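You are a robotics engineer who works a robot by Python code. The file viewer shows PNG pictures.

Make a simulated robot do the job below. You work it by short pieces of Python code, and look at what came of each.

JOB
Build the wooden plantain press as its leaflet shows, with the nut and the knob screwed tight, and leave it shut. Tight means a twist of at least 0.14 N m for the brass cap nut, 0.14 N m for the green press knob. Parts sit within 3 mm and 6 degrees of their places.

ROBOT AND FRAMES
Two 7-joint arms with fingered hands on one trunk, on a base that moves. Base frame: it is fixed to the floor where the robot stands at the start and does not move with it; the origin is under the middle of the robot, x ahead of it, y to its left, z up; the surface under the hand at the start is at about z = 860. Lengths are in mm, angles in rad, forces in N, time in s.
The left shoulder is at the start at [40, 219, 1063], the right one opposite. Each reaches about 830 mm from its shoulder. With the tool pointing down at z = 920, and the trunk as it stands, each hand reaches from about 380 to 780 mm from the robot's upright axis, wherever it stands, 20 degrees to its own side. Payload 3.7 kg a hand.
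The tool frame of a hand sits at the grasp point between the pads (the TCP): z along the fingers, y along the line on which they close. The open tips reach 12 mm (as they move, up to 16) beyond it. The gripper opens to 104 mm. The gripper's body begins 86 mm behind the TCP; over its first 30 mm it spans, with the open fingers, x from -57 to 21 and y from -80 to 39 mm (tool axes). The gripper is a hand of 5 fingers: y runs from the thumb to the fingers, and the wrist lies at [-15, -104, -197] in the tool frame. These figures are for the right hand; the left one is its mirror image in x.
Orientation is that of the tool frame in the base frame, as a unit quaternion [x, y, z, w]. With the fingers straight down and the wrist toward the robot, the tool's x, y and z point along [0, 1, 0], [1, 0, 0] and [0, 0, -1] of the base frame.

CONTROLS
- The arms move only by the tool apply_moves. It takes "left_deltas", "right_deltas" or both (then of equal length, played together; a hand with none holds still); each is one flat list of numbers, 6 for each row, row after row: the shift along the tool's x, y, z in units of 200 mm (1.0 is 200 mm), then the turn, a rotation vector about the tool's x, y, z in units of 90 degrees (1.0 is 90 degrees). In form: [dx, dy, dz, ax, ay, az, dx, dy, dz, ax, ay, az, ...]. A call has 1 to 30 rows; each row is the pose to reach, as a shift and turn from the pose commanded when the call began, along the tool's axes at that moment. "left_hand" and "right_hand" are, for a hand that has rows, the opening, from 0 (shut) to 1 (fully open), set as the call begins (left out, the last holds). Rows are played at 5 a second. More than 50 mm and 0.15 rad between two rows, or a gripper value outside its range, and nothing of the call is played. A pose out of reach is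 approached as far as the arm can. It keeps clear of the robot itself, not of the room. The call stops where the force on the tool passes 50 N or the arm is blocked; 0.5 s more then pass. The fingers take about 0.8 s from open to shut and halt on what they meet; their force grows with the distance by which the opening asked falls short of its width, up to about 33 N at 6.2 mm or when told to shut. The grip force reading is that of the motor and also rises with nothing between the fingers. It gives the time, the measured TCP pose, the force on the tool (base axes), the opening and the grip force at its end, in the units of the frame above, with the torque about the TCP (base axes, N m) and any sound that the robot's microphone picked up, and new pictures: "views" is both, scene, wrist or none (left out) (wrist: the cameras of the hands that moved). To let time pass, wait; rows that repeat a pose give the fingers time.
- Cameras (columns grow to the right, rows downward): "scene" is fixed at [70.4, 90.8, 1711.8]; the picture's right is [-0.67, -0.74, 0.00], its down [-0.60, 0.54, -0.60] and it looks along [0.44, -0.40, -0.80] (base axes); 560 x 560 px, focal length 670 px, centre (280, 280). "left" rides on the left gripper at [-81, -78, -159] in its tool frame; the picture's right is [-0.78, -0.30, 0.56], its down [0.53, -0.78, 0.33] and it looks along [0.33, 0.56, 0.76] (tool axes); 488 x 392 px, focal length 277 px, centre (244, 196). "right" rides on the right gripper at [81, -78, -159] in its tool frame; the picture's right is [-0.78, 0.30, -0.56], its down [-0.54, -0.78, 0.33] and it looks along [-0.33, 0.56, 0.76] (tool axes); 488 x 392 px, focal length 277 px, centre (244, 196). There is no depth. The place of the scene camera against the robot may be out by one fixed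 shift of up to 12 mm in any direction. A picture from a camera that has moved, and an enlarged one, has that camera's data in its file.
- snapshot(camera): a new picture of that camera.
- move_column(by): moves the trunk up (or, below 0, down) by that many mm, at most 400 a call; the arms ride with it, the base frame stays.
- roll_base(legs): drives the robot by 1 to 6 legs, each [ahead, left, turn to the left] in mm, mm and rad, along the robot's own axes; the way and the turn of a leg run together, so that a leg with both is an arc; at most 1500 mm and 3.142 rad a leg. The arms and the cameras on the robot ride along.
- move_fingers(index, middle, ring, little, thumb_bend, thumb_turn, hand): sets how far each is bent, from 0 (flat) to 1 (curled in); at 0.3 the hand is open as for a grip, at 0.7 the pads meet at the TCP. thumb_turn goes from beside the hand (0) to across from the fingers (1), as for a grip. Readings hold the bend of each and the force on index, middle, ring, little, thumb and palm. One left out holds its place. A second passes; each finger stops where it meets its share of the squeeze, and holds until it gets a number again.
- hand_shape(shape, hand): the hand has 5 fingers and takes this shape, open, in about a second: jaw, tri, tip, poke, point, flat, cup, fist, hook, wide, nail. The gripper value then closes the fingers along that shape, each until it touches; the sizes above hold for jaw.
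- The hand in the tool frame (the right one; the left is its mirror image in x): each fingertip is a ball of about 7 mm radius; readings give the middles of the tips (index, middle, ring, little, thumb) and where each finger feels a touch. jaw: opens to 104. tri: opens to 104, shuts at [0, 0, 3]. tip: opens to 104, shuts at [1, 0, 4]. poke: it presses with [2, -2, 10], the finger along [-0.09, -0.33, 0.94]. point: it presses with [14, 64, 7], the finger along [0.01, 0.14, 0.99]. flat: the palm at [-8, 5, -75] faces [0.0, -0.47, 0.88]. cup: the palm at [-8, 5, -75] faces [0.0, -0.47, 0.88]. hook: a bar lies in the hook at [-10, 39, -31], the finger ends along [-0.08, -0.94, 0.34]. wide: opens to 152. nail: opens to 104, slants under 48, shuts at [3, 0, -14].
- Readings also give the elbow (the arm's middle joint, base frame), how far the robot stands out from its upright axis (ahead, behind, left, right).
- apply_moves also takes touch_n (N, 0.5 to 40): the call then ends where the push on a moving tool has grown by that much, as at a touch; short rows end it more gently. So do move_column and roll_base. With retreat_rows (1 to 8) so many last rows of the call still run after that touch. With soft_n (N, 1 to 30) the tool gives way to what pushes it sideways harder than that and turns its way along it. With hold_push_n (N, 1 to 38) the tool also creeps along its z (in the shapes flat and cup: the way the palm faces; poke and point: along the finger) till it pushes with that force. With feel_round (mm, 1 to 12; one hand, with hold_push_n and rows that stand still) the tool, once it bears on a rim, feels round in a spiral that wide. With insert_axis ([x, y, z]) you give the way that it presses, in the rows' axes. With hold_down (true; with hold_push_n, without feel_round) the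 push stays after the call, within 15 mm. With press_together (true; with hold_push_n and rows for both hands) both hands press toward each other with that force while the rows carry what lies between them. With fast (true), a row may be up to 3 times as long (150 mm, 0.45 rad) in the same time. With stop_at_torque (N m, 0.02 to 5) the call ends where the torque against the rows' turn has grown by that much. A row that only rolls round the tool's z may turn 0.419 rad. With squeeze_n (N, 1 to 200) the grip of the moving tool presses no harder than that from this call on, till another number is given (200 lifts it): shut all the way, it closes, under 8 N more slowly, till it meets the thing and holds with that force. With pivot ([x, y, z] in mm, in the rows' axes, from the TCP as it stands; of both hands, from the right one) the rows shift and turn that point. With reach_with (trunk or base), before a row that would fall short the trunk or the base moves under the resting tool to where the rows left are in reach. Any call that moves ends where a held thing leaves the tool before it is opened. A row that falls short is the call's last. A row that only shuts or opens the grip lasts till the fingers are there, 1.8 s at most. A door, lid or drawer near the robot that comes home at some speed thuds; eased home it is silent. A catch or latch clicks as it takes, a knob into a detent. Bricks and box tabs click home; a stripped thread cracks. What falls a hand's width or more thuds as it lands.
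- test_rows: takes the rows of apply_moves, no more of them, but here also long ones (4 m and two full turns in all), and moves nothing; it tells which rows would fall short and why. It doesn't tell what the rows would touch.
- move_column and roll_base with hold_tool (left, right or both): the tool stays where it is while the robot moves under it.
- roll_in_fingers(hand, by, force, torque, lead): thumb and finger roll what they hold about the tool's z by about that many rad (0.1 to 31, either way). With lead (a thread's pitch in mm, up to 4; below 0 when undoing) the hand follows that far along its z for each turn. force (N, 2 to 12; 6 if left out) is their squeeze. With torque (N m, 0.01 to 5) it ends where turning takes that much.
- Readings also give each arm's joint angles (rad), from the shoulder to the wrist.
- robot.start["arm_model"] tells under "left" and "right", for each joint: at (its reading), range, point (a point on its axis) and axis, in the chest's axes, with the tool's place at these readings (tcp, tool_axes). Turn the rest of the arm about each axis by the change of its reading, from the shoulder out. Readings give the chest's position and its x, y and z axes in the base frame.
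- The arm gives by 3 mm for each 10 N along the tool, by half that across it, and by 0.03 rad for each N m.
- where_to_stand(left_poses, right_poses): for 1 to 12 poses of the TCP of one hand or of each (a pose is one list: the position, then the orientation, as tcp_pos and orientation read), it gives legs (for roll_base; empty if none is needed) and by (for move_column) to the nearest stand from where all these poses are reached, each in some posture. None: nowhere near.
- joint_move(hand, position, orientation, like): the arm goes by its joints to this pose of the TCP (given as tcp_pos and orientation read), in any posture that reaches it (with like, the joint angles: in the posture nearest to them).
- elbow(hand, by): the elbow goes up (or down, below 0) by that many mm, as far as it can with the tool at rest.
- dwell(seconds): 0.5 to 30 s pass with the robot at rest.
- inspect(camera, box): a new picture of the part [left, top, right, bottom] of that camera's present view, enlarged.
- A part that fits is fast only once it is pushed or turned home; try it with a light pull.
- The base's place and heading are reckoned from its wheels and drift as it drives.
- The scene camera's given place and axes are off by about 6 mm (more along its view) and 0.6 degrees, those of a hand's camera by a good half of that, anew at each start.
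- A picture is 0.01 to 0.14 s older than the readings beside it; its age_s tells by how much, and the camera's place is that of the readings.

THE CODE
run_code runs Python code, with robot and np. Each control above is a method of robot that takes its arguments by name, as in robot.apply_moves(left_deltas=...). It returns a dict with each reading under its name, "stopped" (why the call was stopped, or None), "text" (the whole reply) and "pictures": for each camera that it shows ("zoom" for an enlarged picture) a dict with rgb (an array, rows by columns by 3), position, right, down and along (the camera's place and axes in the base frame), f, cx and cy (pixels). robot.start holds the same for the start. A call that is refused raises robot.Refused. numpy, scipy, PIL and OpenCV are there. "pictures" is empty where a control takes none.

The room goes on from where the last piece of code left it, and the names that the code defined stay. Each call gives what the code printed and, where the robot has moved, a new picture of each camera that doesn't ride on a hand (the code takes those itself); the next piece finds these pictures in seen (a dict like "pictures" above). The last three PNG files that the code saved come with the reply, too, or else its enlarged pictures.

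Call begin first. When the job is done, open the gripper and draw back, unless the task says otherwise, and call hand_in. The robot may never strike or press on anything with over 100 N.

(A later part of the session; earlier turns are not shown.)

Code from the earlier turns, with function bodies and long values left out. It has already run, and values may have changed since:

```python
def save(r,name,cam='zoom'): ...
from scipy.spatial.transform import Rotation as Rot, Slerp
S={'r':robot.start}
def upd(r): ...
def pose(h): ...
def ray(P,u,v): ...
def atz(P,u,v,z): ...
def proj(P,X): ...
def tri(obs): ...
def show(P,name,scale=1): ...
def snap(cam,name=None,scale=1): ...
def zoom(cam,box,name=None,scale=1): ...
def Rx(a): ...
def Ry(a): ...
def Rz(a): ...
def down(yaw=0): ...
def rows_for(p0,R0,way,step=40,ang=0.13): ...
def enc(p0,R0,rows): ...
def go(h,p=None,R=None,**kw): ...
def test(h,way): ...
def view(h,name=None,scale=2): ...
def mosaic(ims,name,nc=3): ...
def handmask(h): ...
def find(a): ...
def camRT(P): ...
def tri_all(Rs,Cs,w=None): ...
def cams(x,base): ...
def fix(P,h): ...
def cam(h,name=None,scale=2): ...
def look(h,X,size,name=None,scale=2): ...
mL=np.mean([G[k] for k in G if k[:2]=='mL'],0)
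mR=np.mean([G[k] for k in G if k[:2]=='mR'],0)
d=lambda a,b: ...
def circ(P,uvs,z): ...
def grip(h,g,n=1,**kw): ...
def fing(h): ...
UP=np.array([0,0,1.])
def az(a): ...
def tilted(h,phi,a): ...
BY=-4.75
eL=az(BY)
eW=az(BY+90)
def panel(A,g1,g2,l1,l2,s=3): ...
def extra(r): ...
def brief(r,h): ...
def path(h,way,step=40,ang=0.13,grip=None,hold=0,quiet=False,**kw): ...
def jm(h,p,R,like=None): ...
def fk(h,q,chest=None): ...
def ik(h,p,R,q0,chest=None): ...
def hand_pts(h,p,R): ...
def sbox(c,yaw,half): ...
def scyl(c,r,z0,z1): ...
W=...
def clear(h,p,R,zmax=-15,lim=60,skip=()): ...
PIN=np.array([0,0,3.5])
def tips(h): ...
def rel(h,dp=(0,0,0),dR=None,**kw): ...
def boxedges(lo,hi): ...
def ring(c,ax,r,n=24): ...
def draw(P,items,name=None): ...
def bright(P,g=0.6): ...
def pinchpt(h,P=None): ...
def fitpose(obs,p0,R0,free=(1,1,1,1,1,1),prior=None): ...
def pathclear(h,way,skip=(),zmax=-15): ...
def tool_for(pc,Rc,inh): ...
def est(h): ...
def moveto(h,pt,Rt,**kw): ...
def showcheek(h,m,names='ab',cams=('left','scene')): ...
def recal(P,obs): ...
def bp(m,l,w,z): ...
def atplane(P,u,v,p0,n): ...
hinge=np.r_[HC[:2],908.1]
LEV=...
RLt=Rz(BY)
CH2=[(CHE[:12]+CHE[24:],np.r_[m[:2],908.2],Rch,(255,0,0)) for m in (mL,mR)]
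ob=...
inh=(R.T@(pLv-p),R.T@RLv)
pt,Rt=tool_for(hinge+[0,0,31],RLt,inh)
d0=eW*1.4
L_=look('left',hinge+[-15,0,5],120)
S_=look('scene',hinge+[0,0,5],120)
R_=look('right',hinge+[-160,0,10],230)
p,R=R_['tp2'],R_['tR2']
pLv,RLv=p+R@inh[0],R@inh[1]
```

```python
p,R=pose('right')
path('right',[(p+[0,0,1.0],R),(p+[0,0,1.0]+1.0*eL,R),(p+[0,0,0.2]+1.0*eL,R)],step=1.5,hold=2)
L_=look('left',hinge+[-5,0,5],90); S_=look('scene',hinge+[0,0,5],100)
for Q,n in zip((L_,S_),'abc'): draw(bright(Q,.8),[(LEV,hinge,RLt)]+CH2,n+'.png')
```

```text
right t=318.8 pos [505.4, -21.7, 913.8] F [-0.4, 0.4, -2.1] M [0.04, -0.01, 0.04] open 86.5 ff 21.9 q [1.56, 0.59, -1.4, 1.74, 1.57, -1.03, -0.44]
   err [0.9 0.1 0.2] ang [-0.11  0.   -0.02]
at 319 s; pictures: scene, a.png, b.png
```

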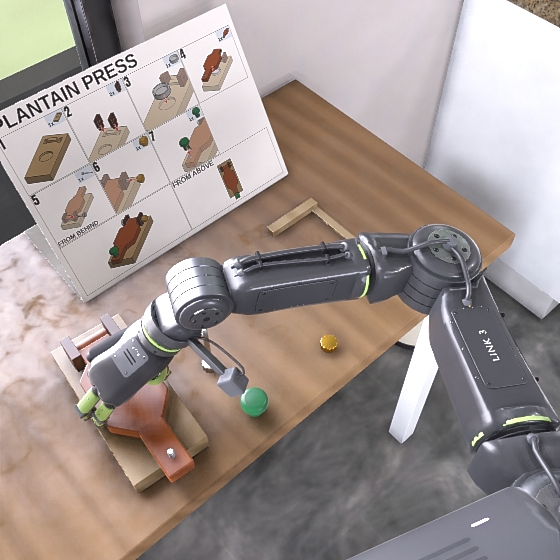

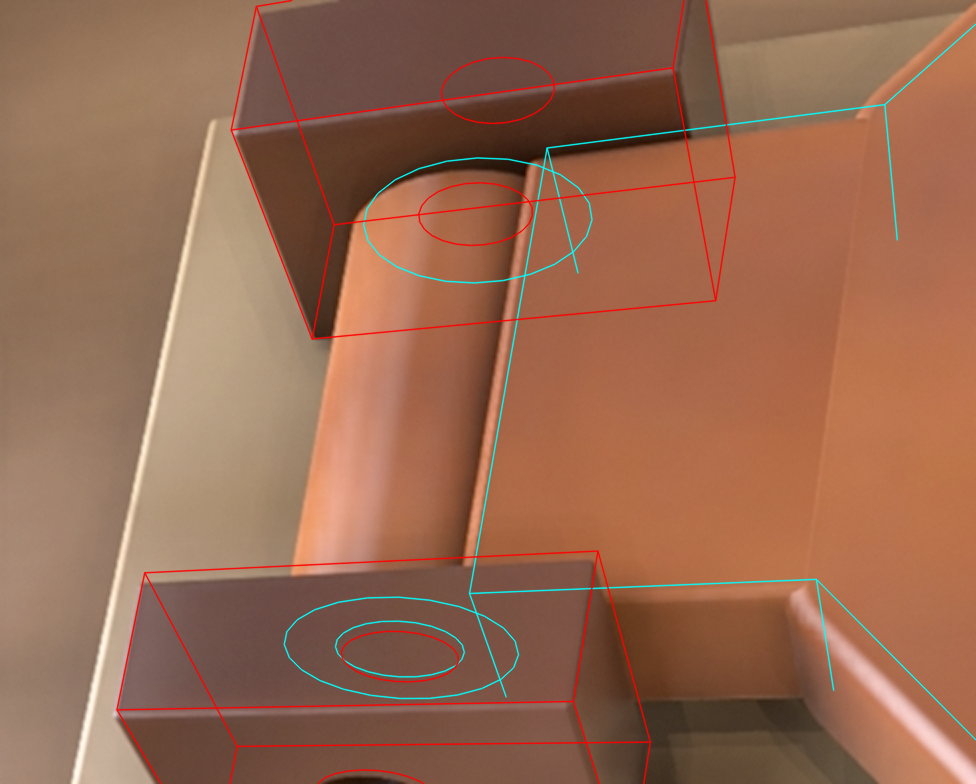

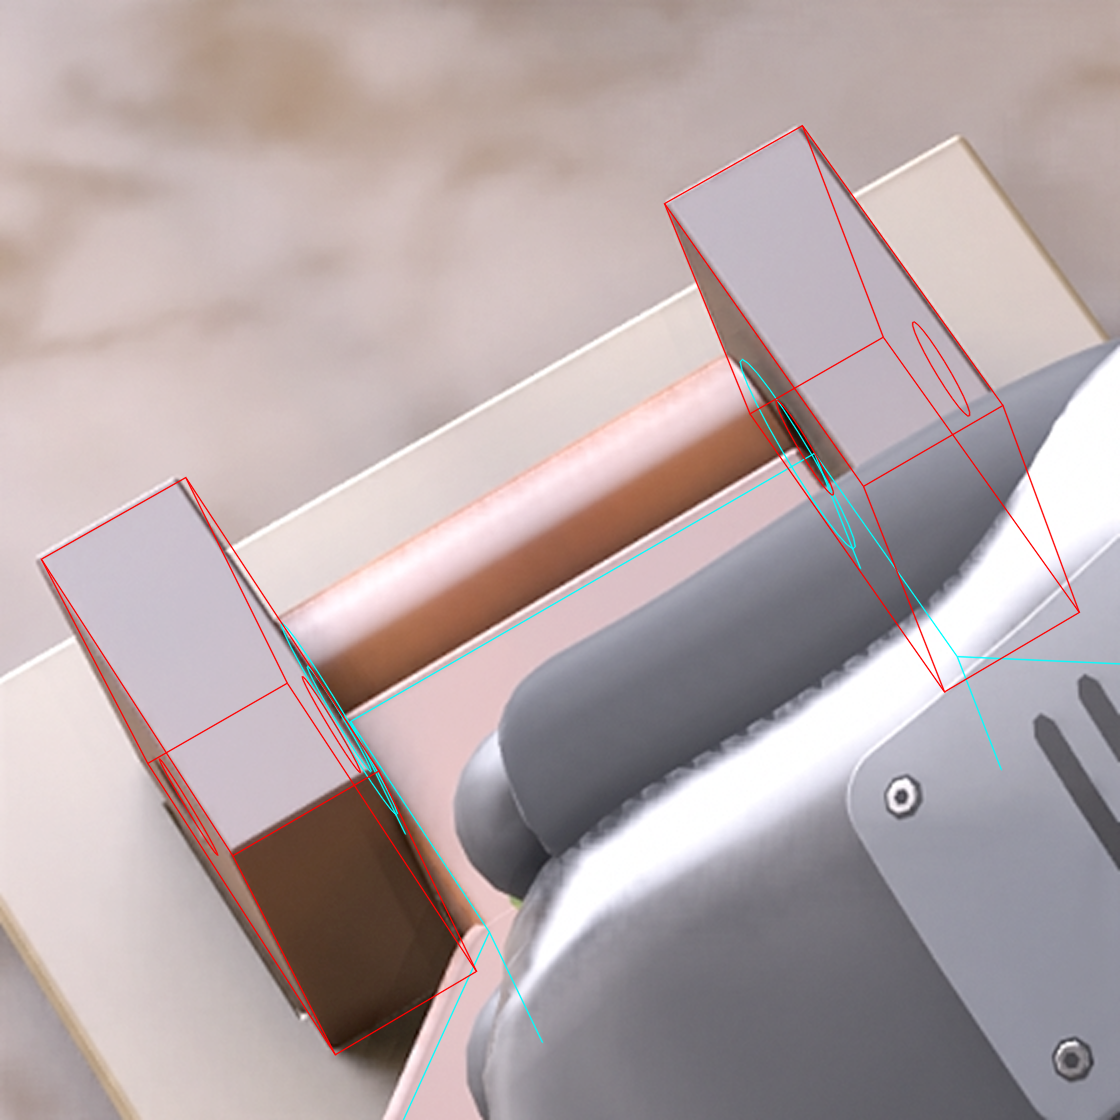

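```python
rel('right',np.array([0,0,-1.0])-0.3*eL,step=1.5,hold=2)
r=grip('right',1.0,5); extra(r)
p,R=pose('right')
path('right',[(p+[0,0,30],R)],step=6,touch_n=3)
path('right',[(p+[0,0,140],R),([500,-330,1070],down(30))],step=30)
W['lever']=sbox(hinge-eL*91,BY,[42,45,10]); W['lever2']=sbox(hinge-eL*113,BY,[123,23,10]); W['stud']=scyl((hinge-eL*213.3)[:2],4,915,933)
L_=look('left',hinge+[-5,0,5],90); S_=look('scene',hinge+[0,0,5],100); S2=look('scene',hinge+[-110,0,5],300)
for Q,n in zip((L_,S_,S2),'abc'): draw(bright(Q,.8),[(LEV,hinge,RLt)]+CH2,n+'.png')
```

```text
right t=319.5 pos [505.0, -21.7, 913.4] F [0.6, 0.6, -1.4] M [0.02, 0.0, -0.04] open 86.2 ff 21.4 q [1.56, 0.59, -1.4, 1.74, 1.57, -1.03, -0.44]
   err [-0.1 -0.   0.6] ang [ 0.11 -0.    0.02]
  right tri open 101.4 ff 0.1 bend [0.31, 0.3, 0.95, 0.96, 0.3, 0.97] forces [0.0, 0.0, 0.1, 0.1, 0.0, 0.0] 
    tips [[9.4, 58.3, 2.8], [-8.9, 59.3, 3.9], [-25.3, -7.4, -55.0], [-36.0, -8.9, -61.9], [-0.3, -60.7, 1.9]] stopped None
right t=323.1 pos [504.8, -20.6, 943.1] F [-0.3, 0.2, -0.3] M [0.01, 0.01, -0.02] open 101.4 ff 0.0 q [1.6, 0.57, -1.37, 1.72, 1.61, -1.09, -0.44]
   err [0.5 1.7 1.3] ang [0. 0. 0.]
right t=327.2 pos [500.9, -328.2, 1070.5] F [1.3, 0.1, -0.5] M [-0.01, 0.01, 0.0] open 101.4 ff 0.0 q [1.88, 1.11, -1.29, 1.55, 1.73, -1.48, -0.02]
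   err [0.9 1.8 0.5] ang [ 0.2  -0.11 -0.  ]
at 327 s; pictures: scene, a.png, b.png, c.png
```

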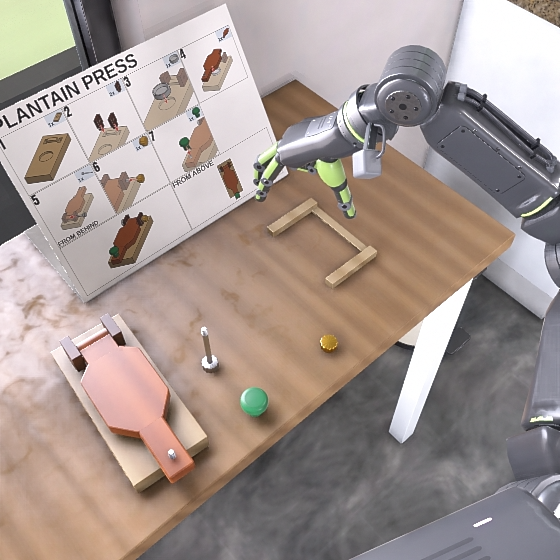

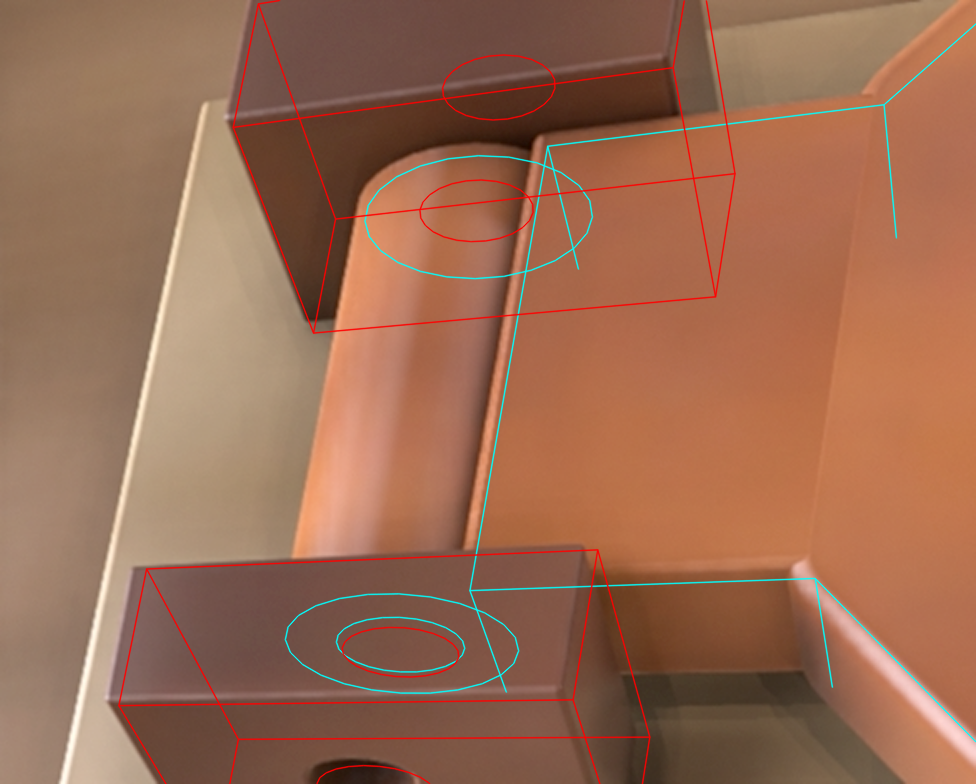

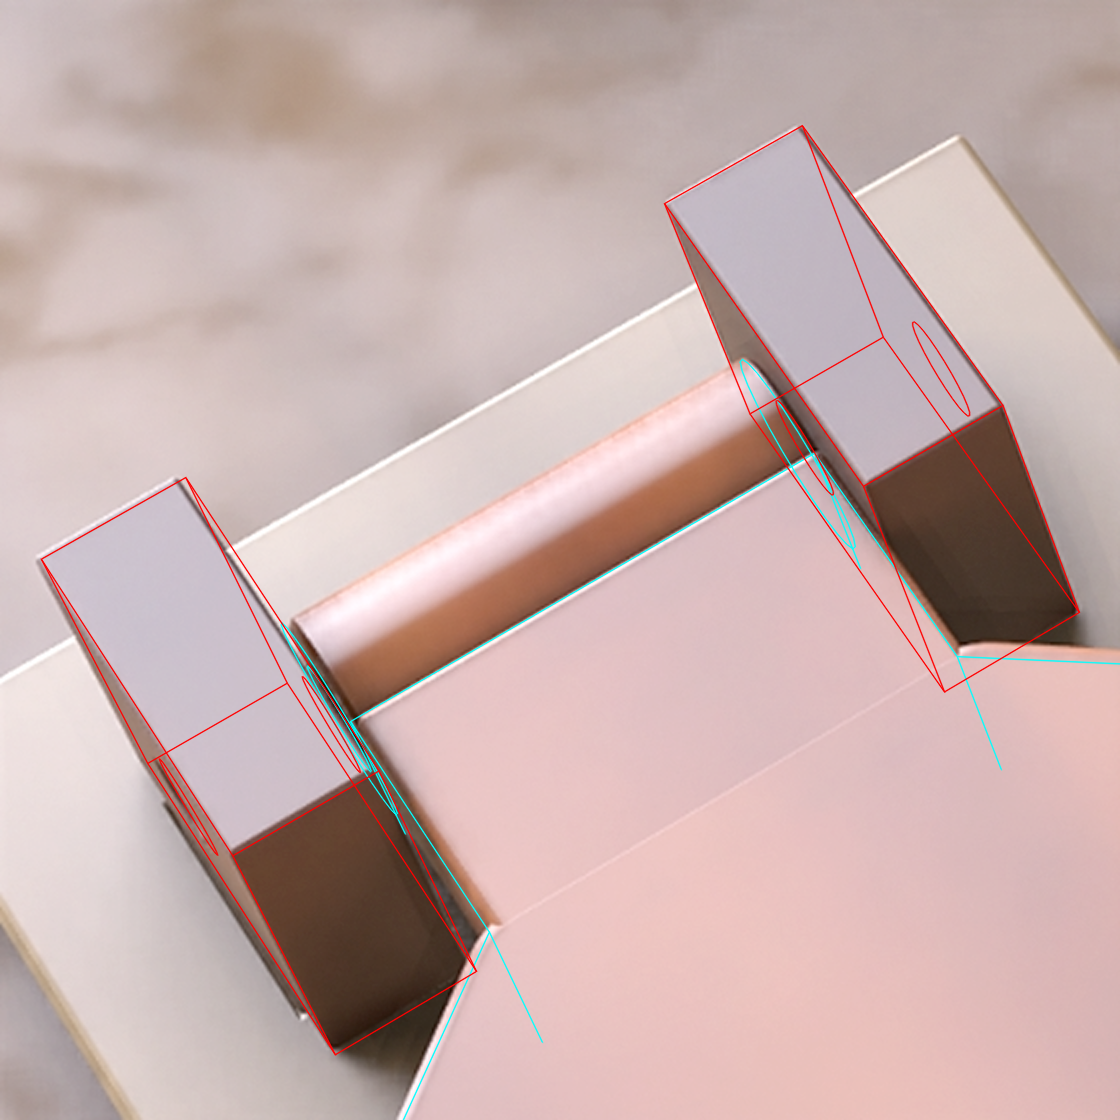

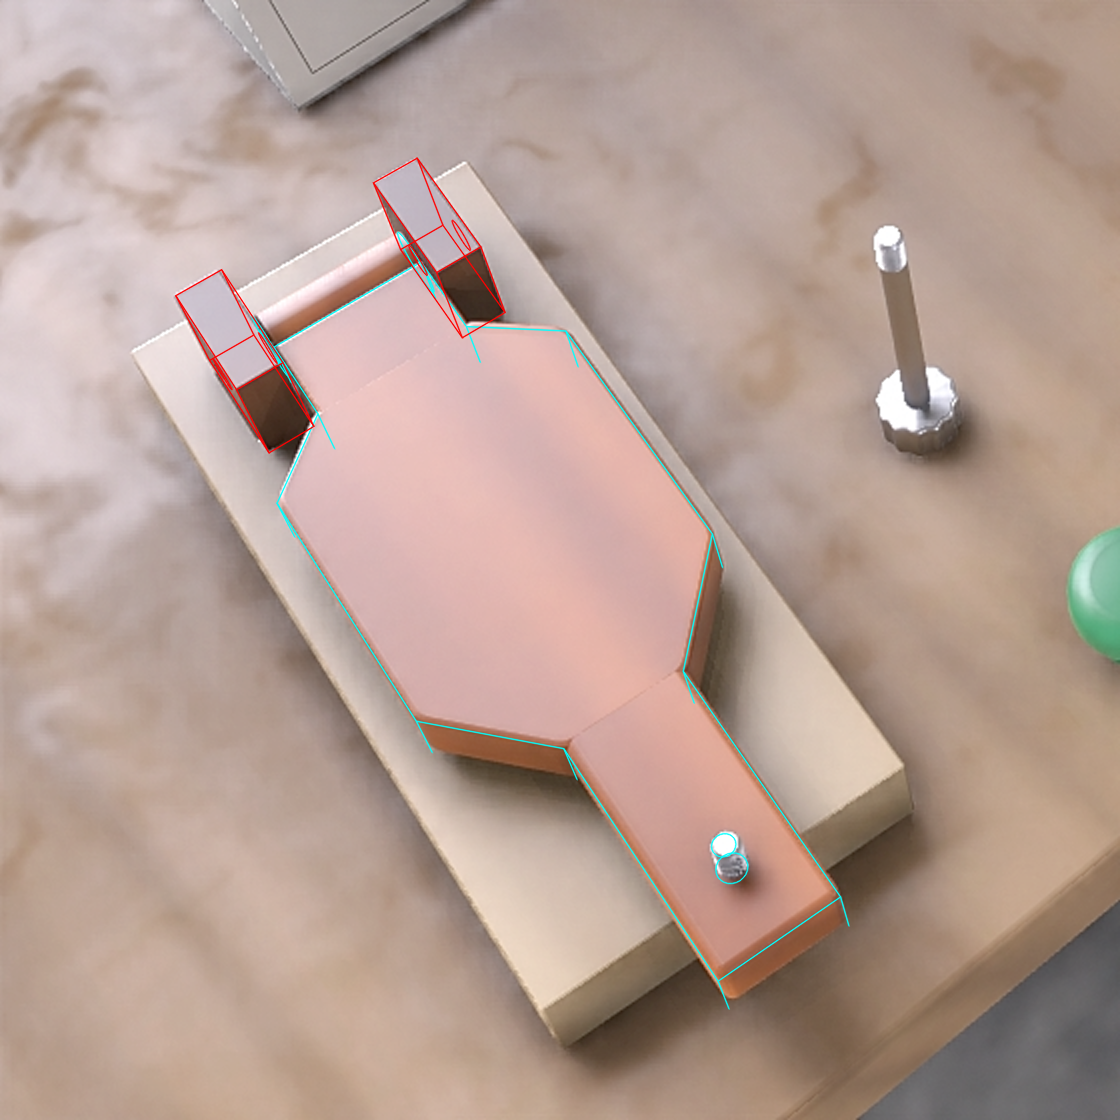

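```python
bolt0=np.array([494.5,-143.1,860.]); sP=85
dT=az(190); hB=np.array([635,140,860.])
def tipover(th):
    Rr=Rot.from_rotvec(np.cross(UP,dT)*np.radians(th)).as_matrix()
    R=Rr@tilted('left',10,-45); pin=hB+12*dT+Rr@(-12*dT+sP*UP)
    return pin-R@PIN,R
for ph in (90,110,130):
    Rb=tilted('left',ph,-45); pb=bolt0+[0,0,sP]-Rb@PIN
    print(ph,end=''); clear('left',pb,Rb,skip=['bolt'])
    test('left',[([560,60,1040],down(-20)),(pb+az(ph)*40+[0,0,70],Rb),(pb,Rb),(pb+[0,0,100],Rb),([560,100,1040],tilted('left',60,-45)),(tipover(0)[0]+[0,0,50],tipover(0)[1]),tipover(0),tipover(45),tipover(90)])
for th in (0,45,90): print(tipover(th)[0],end=''); clear('left',*tipover(th))
```

```text
90  clear {'base': (35, [-54, 6, -20]), 'cup': (42, [-56, 14, -28]), 'lever': (17, [-56, 10, -32]), 'lever2': (32, [-56, 20, -44])}
left hand would fall short: row 6, 7, 8 (row 6: the arm is stretched; short by 57.0 mm and 0.524 rad; another posture of the arm reaches the last pose; with reach_with the robot looks for a place from which the rows are in reach)
left fingertips at the last pose, as now bent (base frame): [[545.0, 85.0, 871.0], [509.0, 123.0, 914.0], [513.0, 127.0, 931.0], [517.0, 129.0, 943.0], [531.0, 162.0, 872.0]]
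110  clear {'base': (36, [-54, 6, -20]), 'cup': (46, [-56, 20, -38]), 'lever': (17, [-56, 14, -28]), 'lever2': (32, [-56, 20, -44])}
left hand would fall short: row 6, 7, 8 (row 6: the arm is stretched; short by 57.0 mm and 0.524 rad; another posture of the arm reaches the last pose; with reach_with the robot looks for a place from which the rows are in reach)
left fingertips at the last pose, as now bent (base frame): [[545.0, 85.0, 871.0], [509.0, 123.0, 914.0], [513.0, 127.0, 931.0], [517.0, 129.0, 943.0], [531.0, 162.0, 872.0]]
130  clear {'base': (39, [-56, 12, -26]), 'knob': (58, [-40, -10, -20]), 'cup': (59, [-42, 28, -28]), 'lever': (23, [-56, 20, -38]), 'lever2': (39, [-56, 20, -44])}
left hand would fall short: row 6, 7, 8 (row 6: the arm is stretched; short by 57.0 mm and 0.524 rad; another posture of the arm reaches the last pose; with reach_with the robot looks for a place from which the rows are in reach)
left fingertips at the last pose, as now bent (base frame): [[545.0, 85.0, 871.0], [509.0, 123.0, 914.0], [513.0, 127.0, 931.0], [517.0, 129.0, 943.0], [531.0, 162.0, 872.0]]
[637.437 140.43  947.475]  clear {}
[572.348 128.953 932.089]  clear {}
[537.036 122.726 874.475]  clear {'table': (16, [14, 34, -16]), 'base': (39, [8, 46, -42]), 'lever': (48, [10, 44, -54])}
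at 327 s; pictures: scene
```

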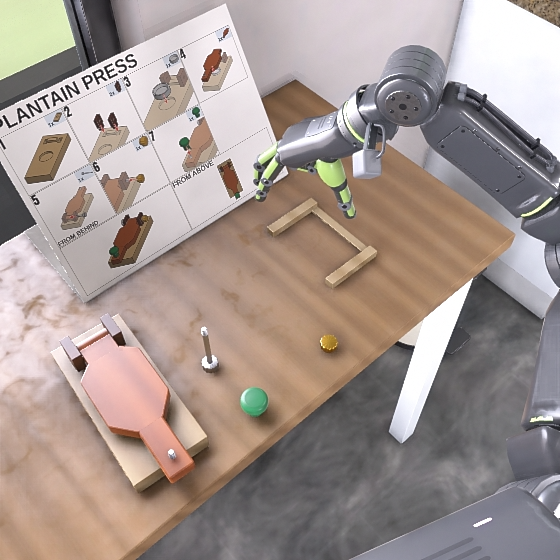

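```python
def tipover(th):
    Rr=Rot.from_rotvec(np.cross(UP,dT)*np.radians(th)).as_matrix()
    R=Rr@tilted('left',phT-180,-45); pin=hB+12*dT+Rr@(-12*dT+sP*UP)
    return pin-R@PIN,R
Rb=tilted('left',110,-45); pb=bolt0+[0,0,sP]-Rb@PIN
for hB,phT in (([520,150,860.],200),([540,160,860.],210),([560,170,860.],220)):
    hB=np.array(hB); dT=az(phT)
    test('left',[([560,60,1040],down(-20)),(pb+az(110)*40+[0,0,70],Rb),(pb,Rb),(pb+[0,0,100],Rb),([520,100,1040],tilted('left',60,-45)),(tipover(0)[0]+[0,0,50],tipover(0)[1]),tipover(0),tipover(45),tipover(90)])
    for th in (45,90): print(tipover(th)[0],end=''); clear('left',*tipover(th))
```

```text
every row is in reach
left fingertips at the last pose, as now bent (base frame): [[441.0, 81.0, 871.0], [399.0, 111.0, 914.0], [402.0, 116.0, 931.0], [406.0, 119.0, 943.0], [414.0, 154.0, 872.0]]
[460.218 128.241 932.089]  clear {}
[426.524 115.978 874.475]  clear {'table': (16, [14, 34, -16]), 'base': (21, [8, 46, -42]), 'lever2': (48, [8, 38, -80])}
every row is in reach
left fingertips at the last pose, as now bent (base frame): [[475.0, 79.0, 871.0], [427.0, 101.0, 914.0], [430.0, 106.0, 931.0], [433.0, 110.0, 943.0], [435.0, 146.0, 872.0]]
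[484.905 128.191 932.089]  clear {}
[453.852 110.263 874.475]  clear {'table': (16, [14, 34, -16]), 'base': (16, [16, 40, -46]), 'lever': (42, [4, 46, -34]), 'lever2': (38, [16, 36, -76]), 'stud': (56, [12, 32, -90])}
every row is in reach
left fingertips at the last pose, as now bent (base frame): [[510.0, 79.0, 871.0], [459.0, 93.0, 914.0], [461.0, 98.0, 931.0], [463.0, 102.0, 943.0], [459.0, 138.0, 872.0]]
[511.265 129.107 932.089]  clear {}
[483.798 106.059 874.475]  clear {'table': (16, [14, 34, -16]), 'base': (13, [16, 40, -46]), 'cup': (50, [8, 46, -42]), 'lever': (19, [10, 44, -54]), 'lever2': (31, [14, 32, -88])}
at 327 s; pictures: scene
```

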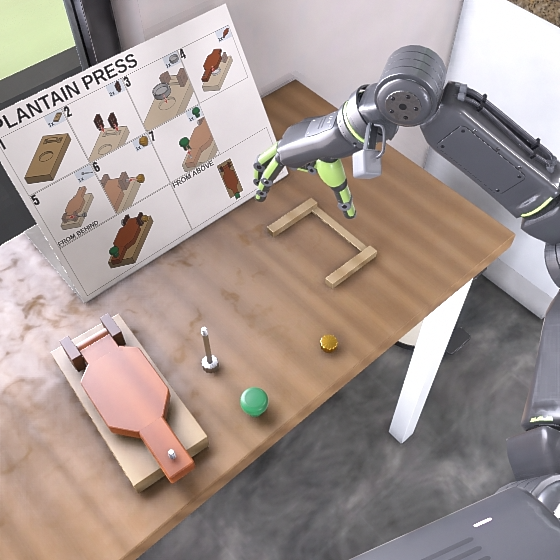

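```python
hB=np.array([525,160,860.]); phT=202; dT=az(phT)
way=[(np.array([560,60,1050]),down(-20)),(pb+az(110)*30+[0,0,90],Rb)]
pathclear('left',way+[(pb+[0,0,35],Rb)])
path('left',way,grip=0.35)
moveto('left',pb+[0,0,35],Rb,step=15,hold=1); fing('left')
BOLT=ring([0,0,0],UP,11.8,12)+ring([0,0,14.2],UP,11.8,12)+ring([0,0,103.6],UP,3,12)+ring([0,0,14.2],UP,3.85,12)+ring([0,0,91],UP,3.85,12)+[(np.array([0,0,0.]),np.array([0,0,103.6]))]
Qs=[look(c,bolt0+[0,0,80],170) for c in ('left','right')]
for Q,n in zip(Qs,'ab'): draw(bright(Q,.8),[(BOLT,bolt0,np.eye(3))],n+'.png')
print(pinchpt('left',Qs[0]))
```

```text
pathclear {'bolt': 34, 'lever': 47, 'lever2': 58}
left t=330.4 pos [482.3, -108.9, 1037.6] F [-0.1, 0.1, 0.9] M [0.01, -0.01, 0.02] open 36.7 ff 0.1 q [2.17, 0.26, -1.83, 1.93, 1.07, -1.05, 2.58]
   err [-1.1  3.7  0.1] ang [-0.33 -0.19 -0.11]
left t=331.8 pos [492.9, -143.5, 981.8] F [0.5, -0.5, -0.1] M [-0.01, -0.03, 0.02] open 36.7 ff 0.0 q [1.97, 0.15, -1.8, 1.85, 0.9, -1.13, 2.61]
   err [-0.5 -2.5 -0.9] ang [ 0.2  -0.02  0.09]
  left tip open 36.7 ff 0.0 bend [0.56, 0.93, 0.95, 0.96, 0.55, 1.0] forces [0.1, 0.1, 0.0, 0.1, 0.1, 0.0] 
    tips [[0.4, 24.7, 4.1], [7.3, -3.9, -48.5], [25.2, -6.4, -54.3], [35.6, -8.1, -61.5], [0.1, -26.0, 3.4]] stopped None
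[ 493.101 -145.835  979.204]
at 332 s; pictures: scene, a.png, b.png
```

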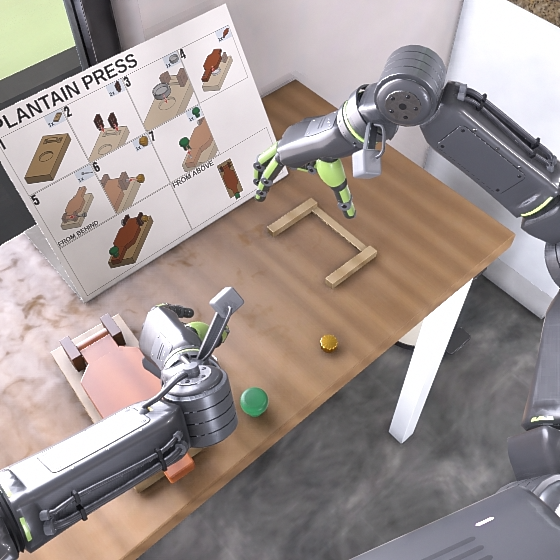

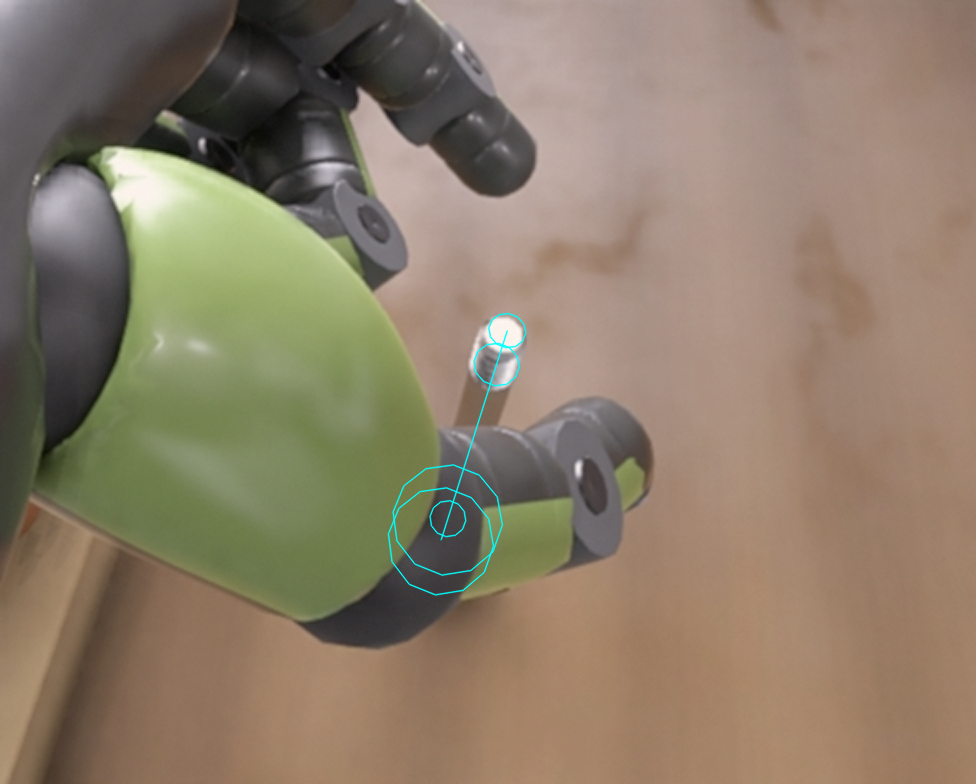

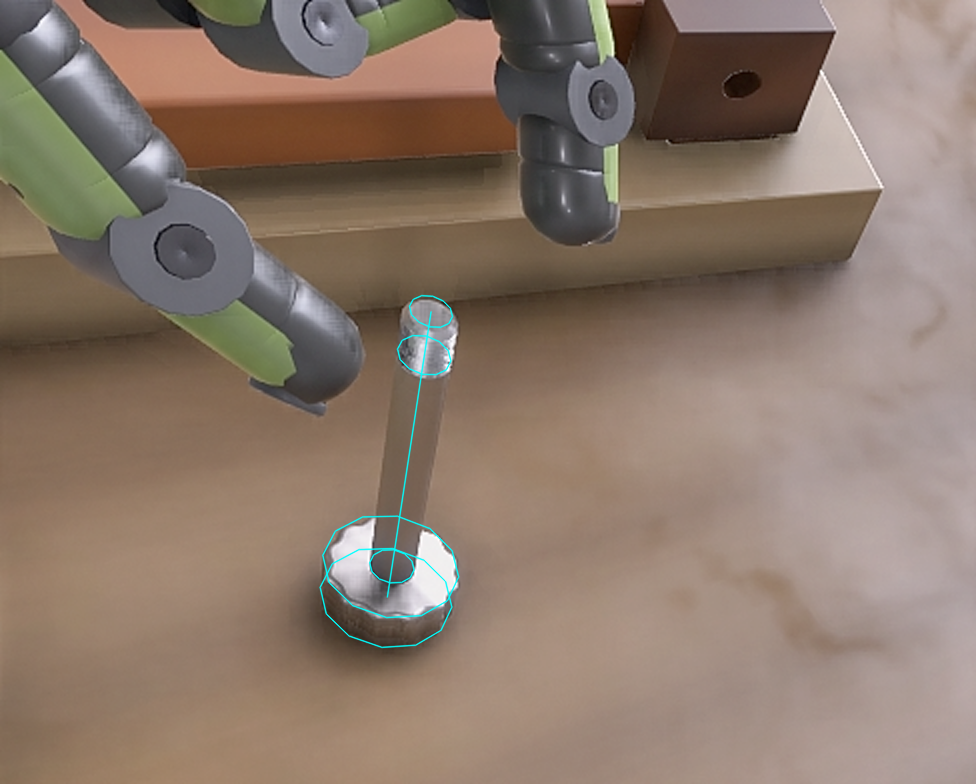

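```python
gb=bolt0+[0,0,sP]+az(110)*0.5
rel('left',gb-pinchpt('left',Qs[0]),step=7,touch_n=2.5)
grip('left',0.2,4)
pp=pinchpt('left'); print(pp,gb)
if np.linalg.norm((pp-gb)[:2])>1.0: rel('left',gb-pp,step=3); print(pinchpt('left'))
Qs=[look(c,bolt0+[0,0,80],90) for c in ('left','right')]
tp=tips('left')[[0,4]]+Qs[0]['tp2']-Qs[0]['tp']; print(tp)
for Q,n in zip(Qs,'ab'): draw(bright(Q,.8),[(BOLT,bolt0,np.eye(3))]+[(ring([0,0,0],t-Q['position'],7),t,np.eye(3),(255,0,0)) for t in tp],n+'.png')
```

```text
left t=333.6 pos [494.9, -141.0, 948.5] F [-0.2, -0.9, 0.6] M [0.02, -0.01, 0.0] open 36.7 ff 0.1 q [1.83, 0.17, -1.77, 1.87, 0.77, -1.18, 2.6]
   err [ 0.8 -0.7  0.9] ang [-0.12  0.09  0.05]
  left tip open 22.1 ff 0.1 bend [0.61, 0.93, 0.95, 0.96, 0.62, 1.0] forces [0.0, 0.1, 0.0, 0.1, 0.0, 0.0] 
    tips [[0.0, 17.7, 3.7], [8.7, -3.9, -46.1], [25.0, -7.5, -55.8], [35.6, -8.1, -61.5], [-0.1, -18.7, 2.6]] stopped None
[ 494.673 -143.787  946.295] [ 494.329 -142.63   945.   ]
left t=336.1 pos [493.2, -139.3, 945.0] F [0.7, 0.0, 0.0] M [-0.01, 0.01, -0.01] open 21.6 ff 0.2 q [1.83, 0.17, -1.77, 1.87, 0.76, -1.18, 2.6]
   err [-1.3  0.6 -2.1] ang [0. 0. 0.]
[ 493.554 -142.058  944.002]
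[[ 510.748 -136.233  943.102]
 [ 476.358 -147.882  944.902]]
at 336 s; pictures: scene, a.png, b.png
```

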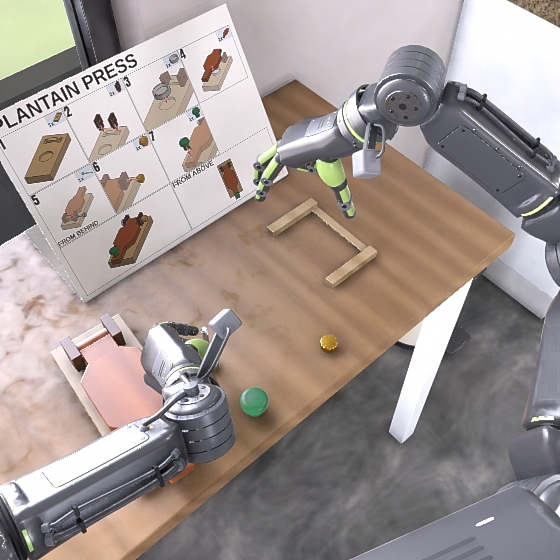

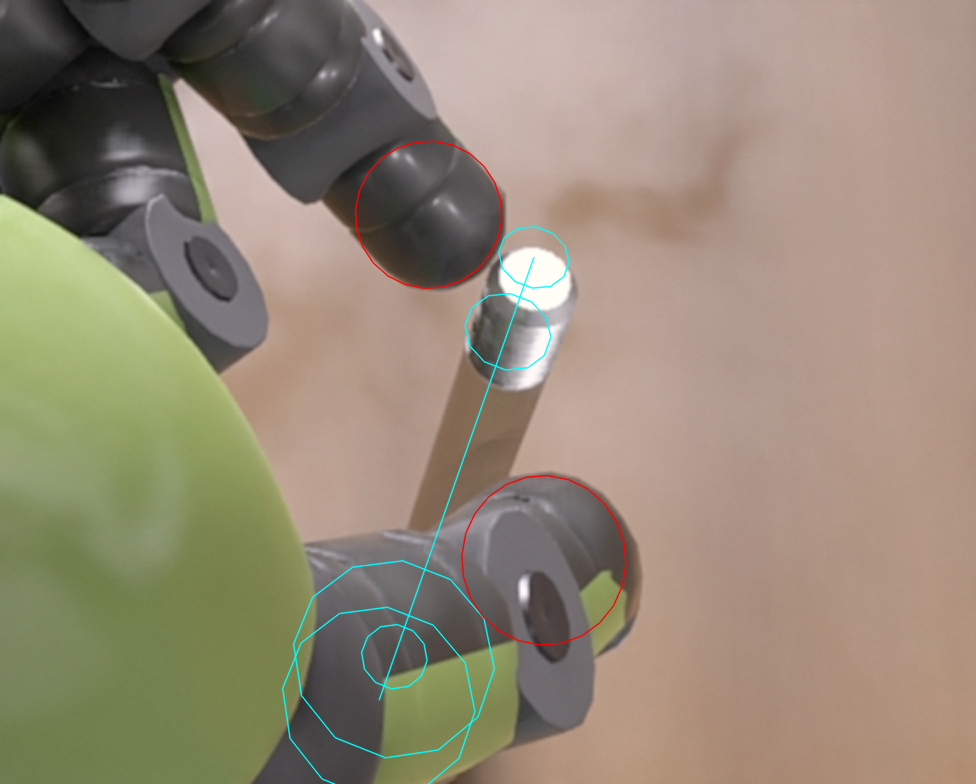

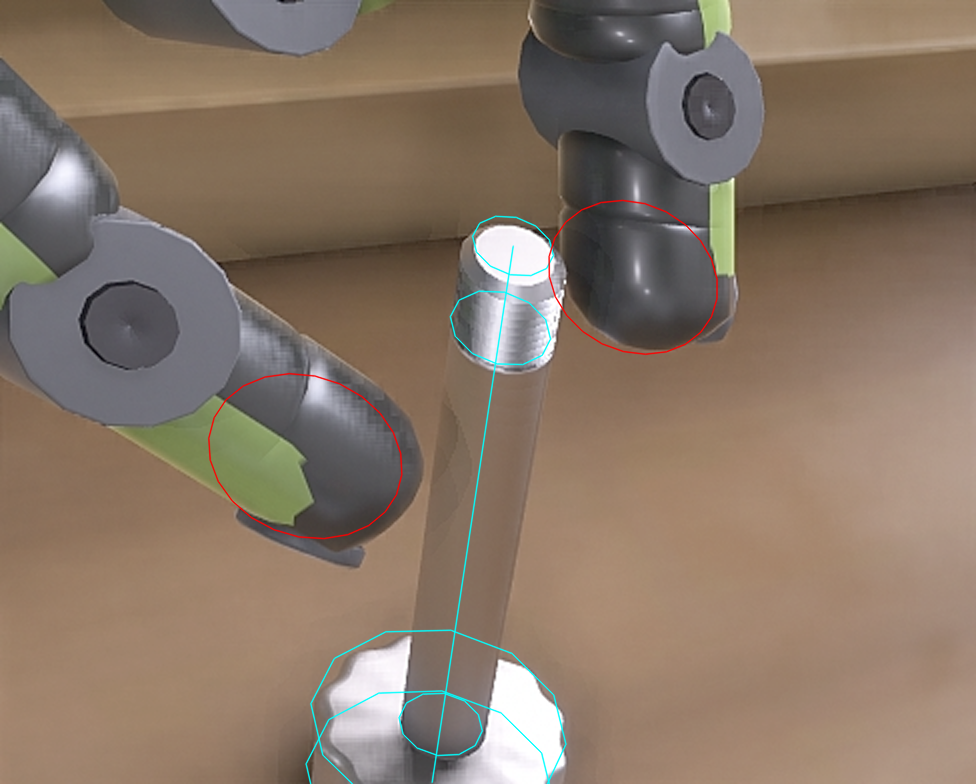

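```python
rel('left',-az(110)*1.4,step=2,hold=1)
grip('left',0.0,6,squeeze_n=6)
grip('left',0.0,3,squeeze_n=15)
pe,Re=est('left')
rel('left',[0,0,12],step=4); fing('left')
Qs=[look(c,bolt0+[0,0,75],150) for c in ('left','right')]
inhB=(Re.T@(bolt0-pe),Re.T); p,R=Qs[0]['tp2'],Qs[0]['tR2']
for Q,n in zip(Qs,'ab'): draw(bright(Q,.8),[(BOLT,p+R@inhB[0],R@inhB[1])],n+'.png')
print(upd(robot.dwell(seconds=0.6))['left_contact_force'])
```

```text
left t=337.2 pos [493.9, -141.0, 946.7] F [0.3, 0.2, -0.5] M [0.0, 0.03, 0.03] open 21.6 ff 0.1 q [1.82, 0.17, -1.77, 1.87, 0.76, -1.19, 2.6]
   err [ 0.2 -0.4  1.7] ang [0. 0. 0.]
  left tip open 1.4 ff 3.5 bend [0.67, 0.98, 1.0, 1.0, 0.68, 1.0] forces [3.1, 0.0, 0.0, 0.1, 3.1, 0.0] 
    tips [[-1.4, 7.8, 4.9], [9.1, -4.2, -54.7], [25.2, -5.9, -62.0], [36.3, -7.1, -67.8], [0.0, -12.2, 2.7]] stopped None
  left tip open 0.0 ff 6.9 bend [0.67, 1.0, 1.0, 1.0, 0.68, 1.0] forces [6.9, 0.0, 0.1, 0.0, 7.0, 0.1] 
    tips [[-2.5, 7.3, 5.5], [9.2, -2.8, -58.4], [25.1, -5.4, -65.9], [37.5, -5.8, -68.7], [-0.5, -11.0, 3.4]] stopped None
left t=341.0 pos [495.0, -139.3, 957.8] F [-0.1, 0.9, 0.5] M [0.03, 0.03, 0.02] open 0.0 ff 6.6 q [1.84, 0.18, -1.75, 1.87, 0.79, -1.19, 2.58]
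   err [ 1.   1.6 -0.9] ang [ 0.17 -0.12  0.07]
  left tip open 0.0 ff 6.6 bend [0.67, 1.0, 1.0, 1.0, 0.68, 1.0] forces [6.8, 0.0, 0.0, 0.0, 7.0, 0.1] 
    tips [[-2.5, 7.3, 5.5], [9.2, -2.8, -58.4], [25.1, -5.4, -65.9], [37.5, -5.8, -68.7], [-0.5, -11.0, 3.4]] stopped None
[0.1, 0.2, -1.1]
at 342 s; pictures: scene, a.png, b.png
```

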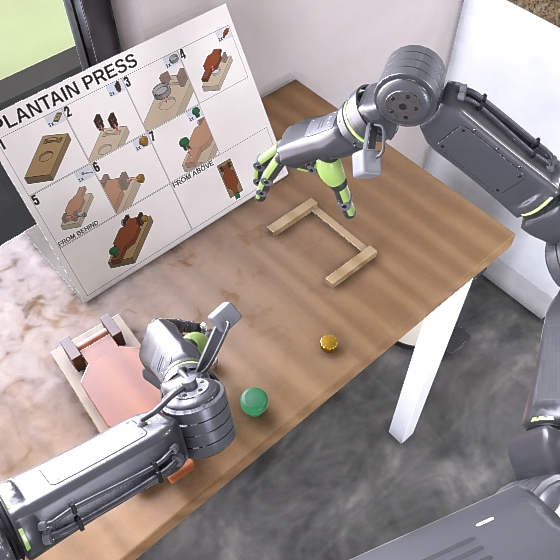

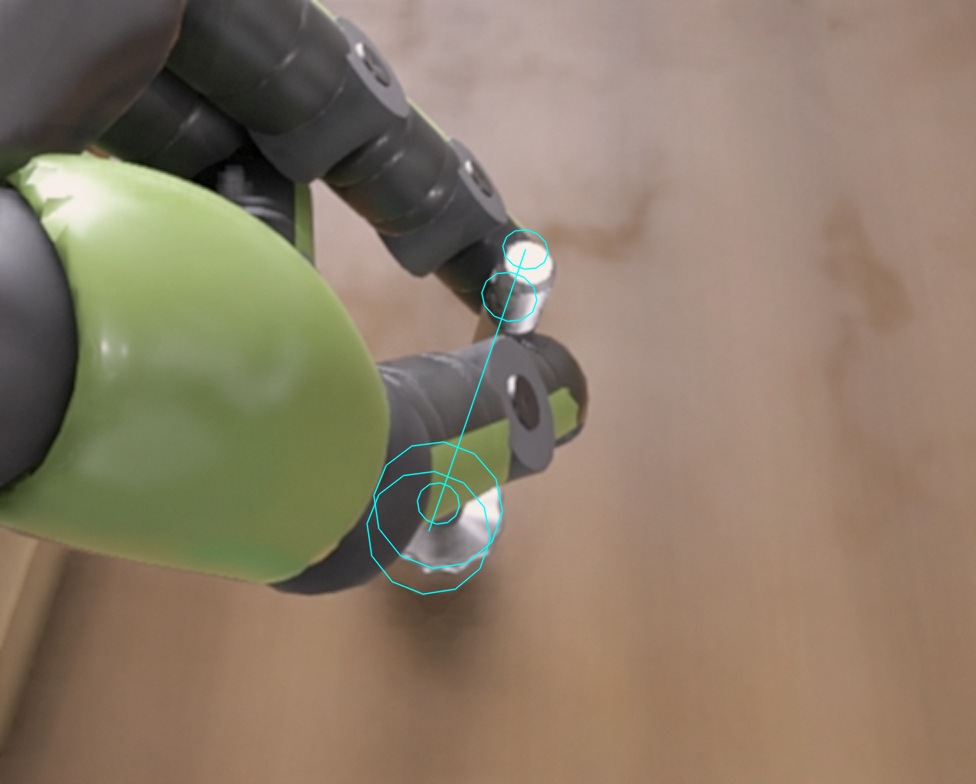

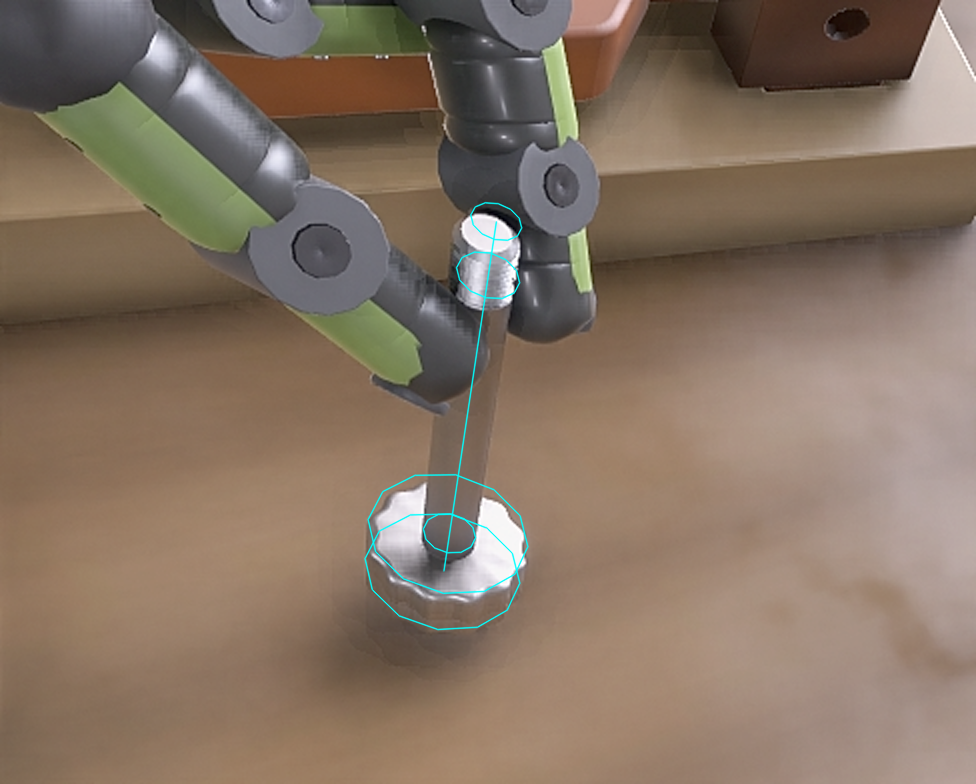

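```python
W.pop('bolt');W.pop('bolthead')
upd(robot.dwell(seconds=2)); fing('left')
p0,R0=tipover(0)
way=[(pb+[0,0,85],Rb),(np.array([505,20,1032]),tilted('left',75,-45)),(np.array([520,120,1025]),tilted('left',45,-45)),(p0+[0,0,50],R0),(p0+[0,0,8],R0)]
test('left',way)
path('left',way[:1],step=15); fing('left')
if S['r']['left_finger forces'][0]>4:
    path('left',way[1:4],step=20,ang=0.08); fing('left')
    moveto('left',*way[4],step=12,hold=1)
Qs=[look(c,hB+[0,0,60],170) for c in ('left','scene')]
p,R=Qs[0]['tp2'],Qs[0]['tR2']; print(p+R@inhB[0])
for Q,n in zip(Qs,'ab'): draw(bright(Q,.8),[(BOLT,p+R@inhB[0],R@inhB[1])],n+'.png')
```

```text
left tip open 0.0 ff 6.4 bend [0.67, 1.0, 1.0, 1.0, 0.68, 1.0] forces [6.8, 0.0, 0.0, 0.1, 7.0, 0.0] 
    tips [[-2.5, 7.3, 5.5], [9.2, -2.8, -58.4], [25.1, -5.4, -65.9], [37.5, -5.8, -68.7], [-0.5, -11.0, 3.4]] stopped None
every row is in reach
left fingertips at the last pose, as now bent (base frame): [[525.0, 151.0, 955.0], [570.0, 180.0, 992.0], [584.0, 188.0, 986.0], [595.0, 193.0, 981.0], [521.0, 169.0, 955.0]]
left t=345.1 pos [493.3, -141.3, 1033.8] F [0.0, -0.4, -0.6] M [-0.02, -0.03, 0.02] open 0.8 ff 7.0 q [1.96, 0.19, -1.63, 1.82, 0.99, -1.22, 2.45]
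   err [-0.4 -0.5  1.3] ang [0.16 0.02 0.19]
  left tip open 0.8 ff 7.0 bend [0.67, 1.0, 1.0, 1.0, 0.68, 1.0] forces [7.0, 0.0, 0.1, 0.0, 7.1, 0.0] 
    tips [[-2.5, 7.3, 5.5], [8.7, -1.4, -58.6], [25.1, -5.4, -65.9], [37.5, -5.8, -68.7], [-1.5, -9.5, 2.5]] stopped None
left t=350.1 pos [529.3, 160.3, 998.2] F [-0.9, 0.1, -0.1] M [-0.01, -0.02, -0.02] open 0.7 ff 6.9 q [1.6, 0.41, -1.27, 0.55, 2.31, -1.88, -0.53]
   err [ 2.  -0.6  0.7] ang [ 0.19  0.33 -0.01]
  left tip open 0.7 ff 6.9 bend [0.68, 1.0, 1.0, 1.0, 0.68, 1.0] forces [7.2, 0.1, 0.0, 0.0, 7.2, 0.1] 
    tips [[-1.4, 7.6, 3.7], [8.4, -1.9, -58.5], [25.1, -5.4, -65.9], [37.5, -5.8, -68.7], [-1.0, -11.2, 2.4]] stopped None
left t=351.3 pos [526.6, 160.2, 954.4] F [0.2, -0.8, -0.6] M [0.02, 0.0, 0.01] open 0.8 ff 6.7 q [1.51, 0.45, -1.25, 0.64, 2.29, -1.82, -0.56]
   err [-0.4 -0.7 -1.9] ang [-0.15 -0.11 -0.05]
[524.848 159.4   867.886]
at 351 s; pictures: scene, a.png, b.png
```

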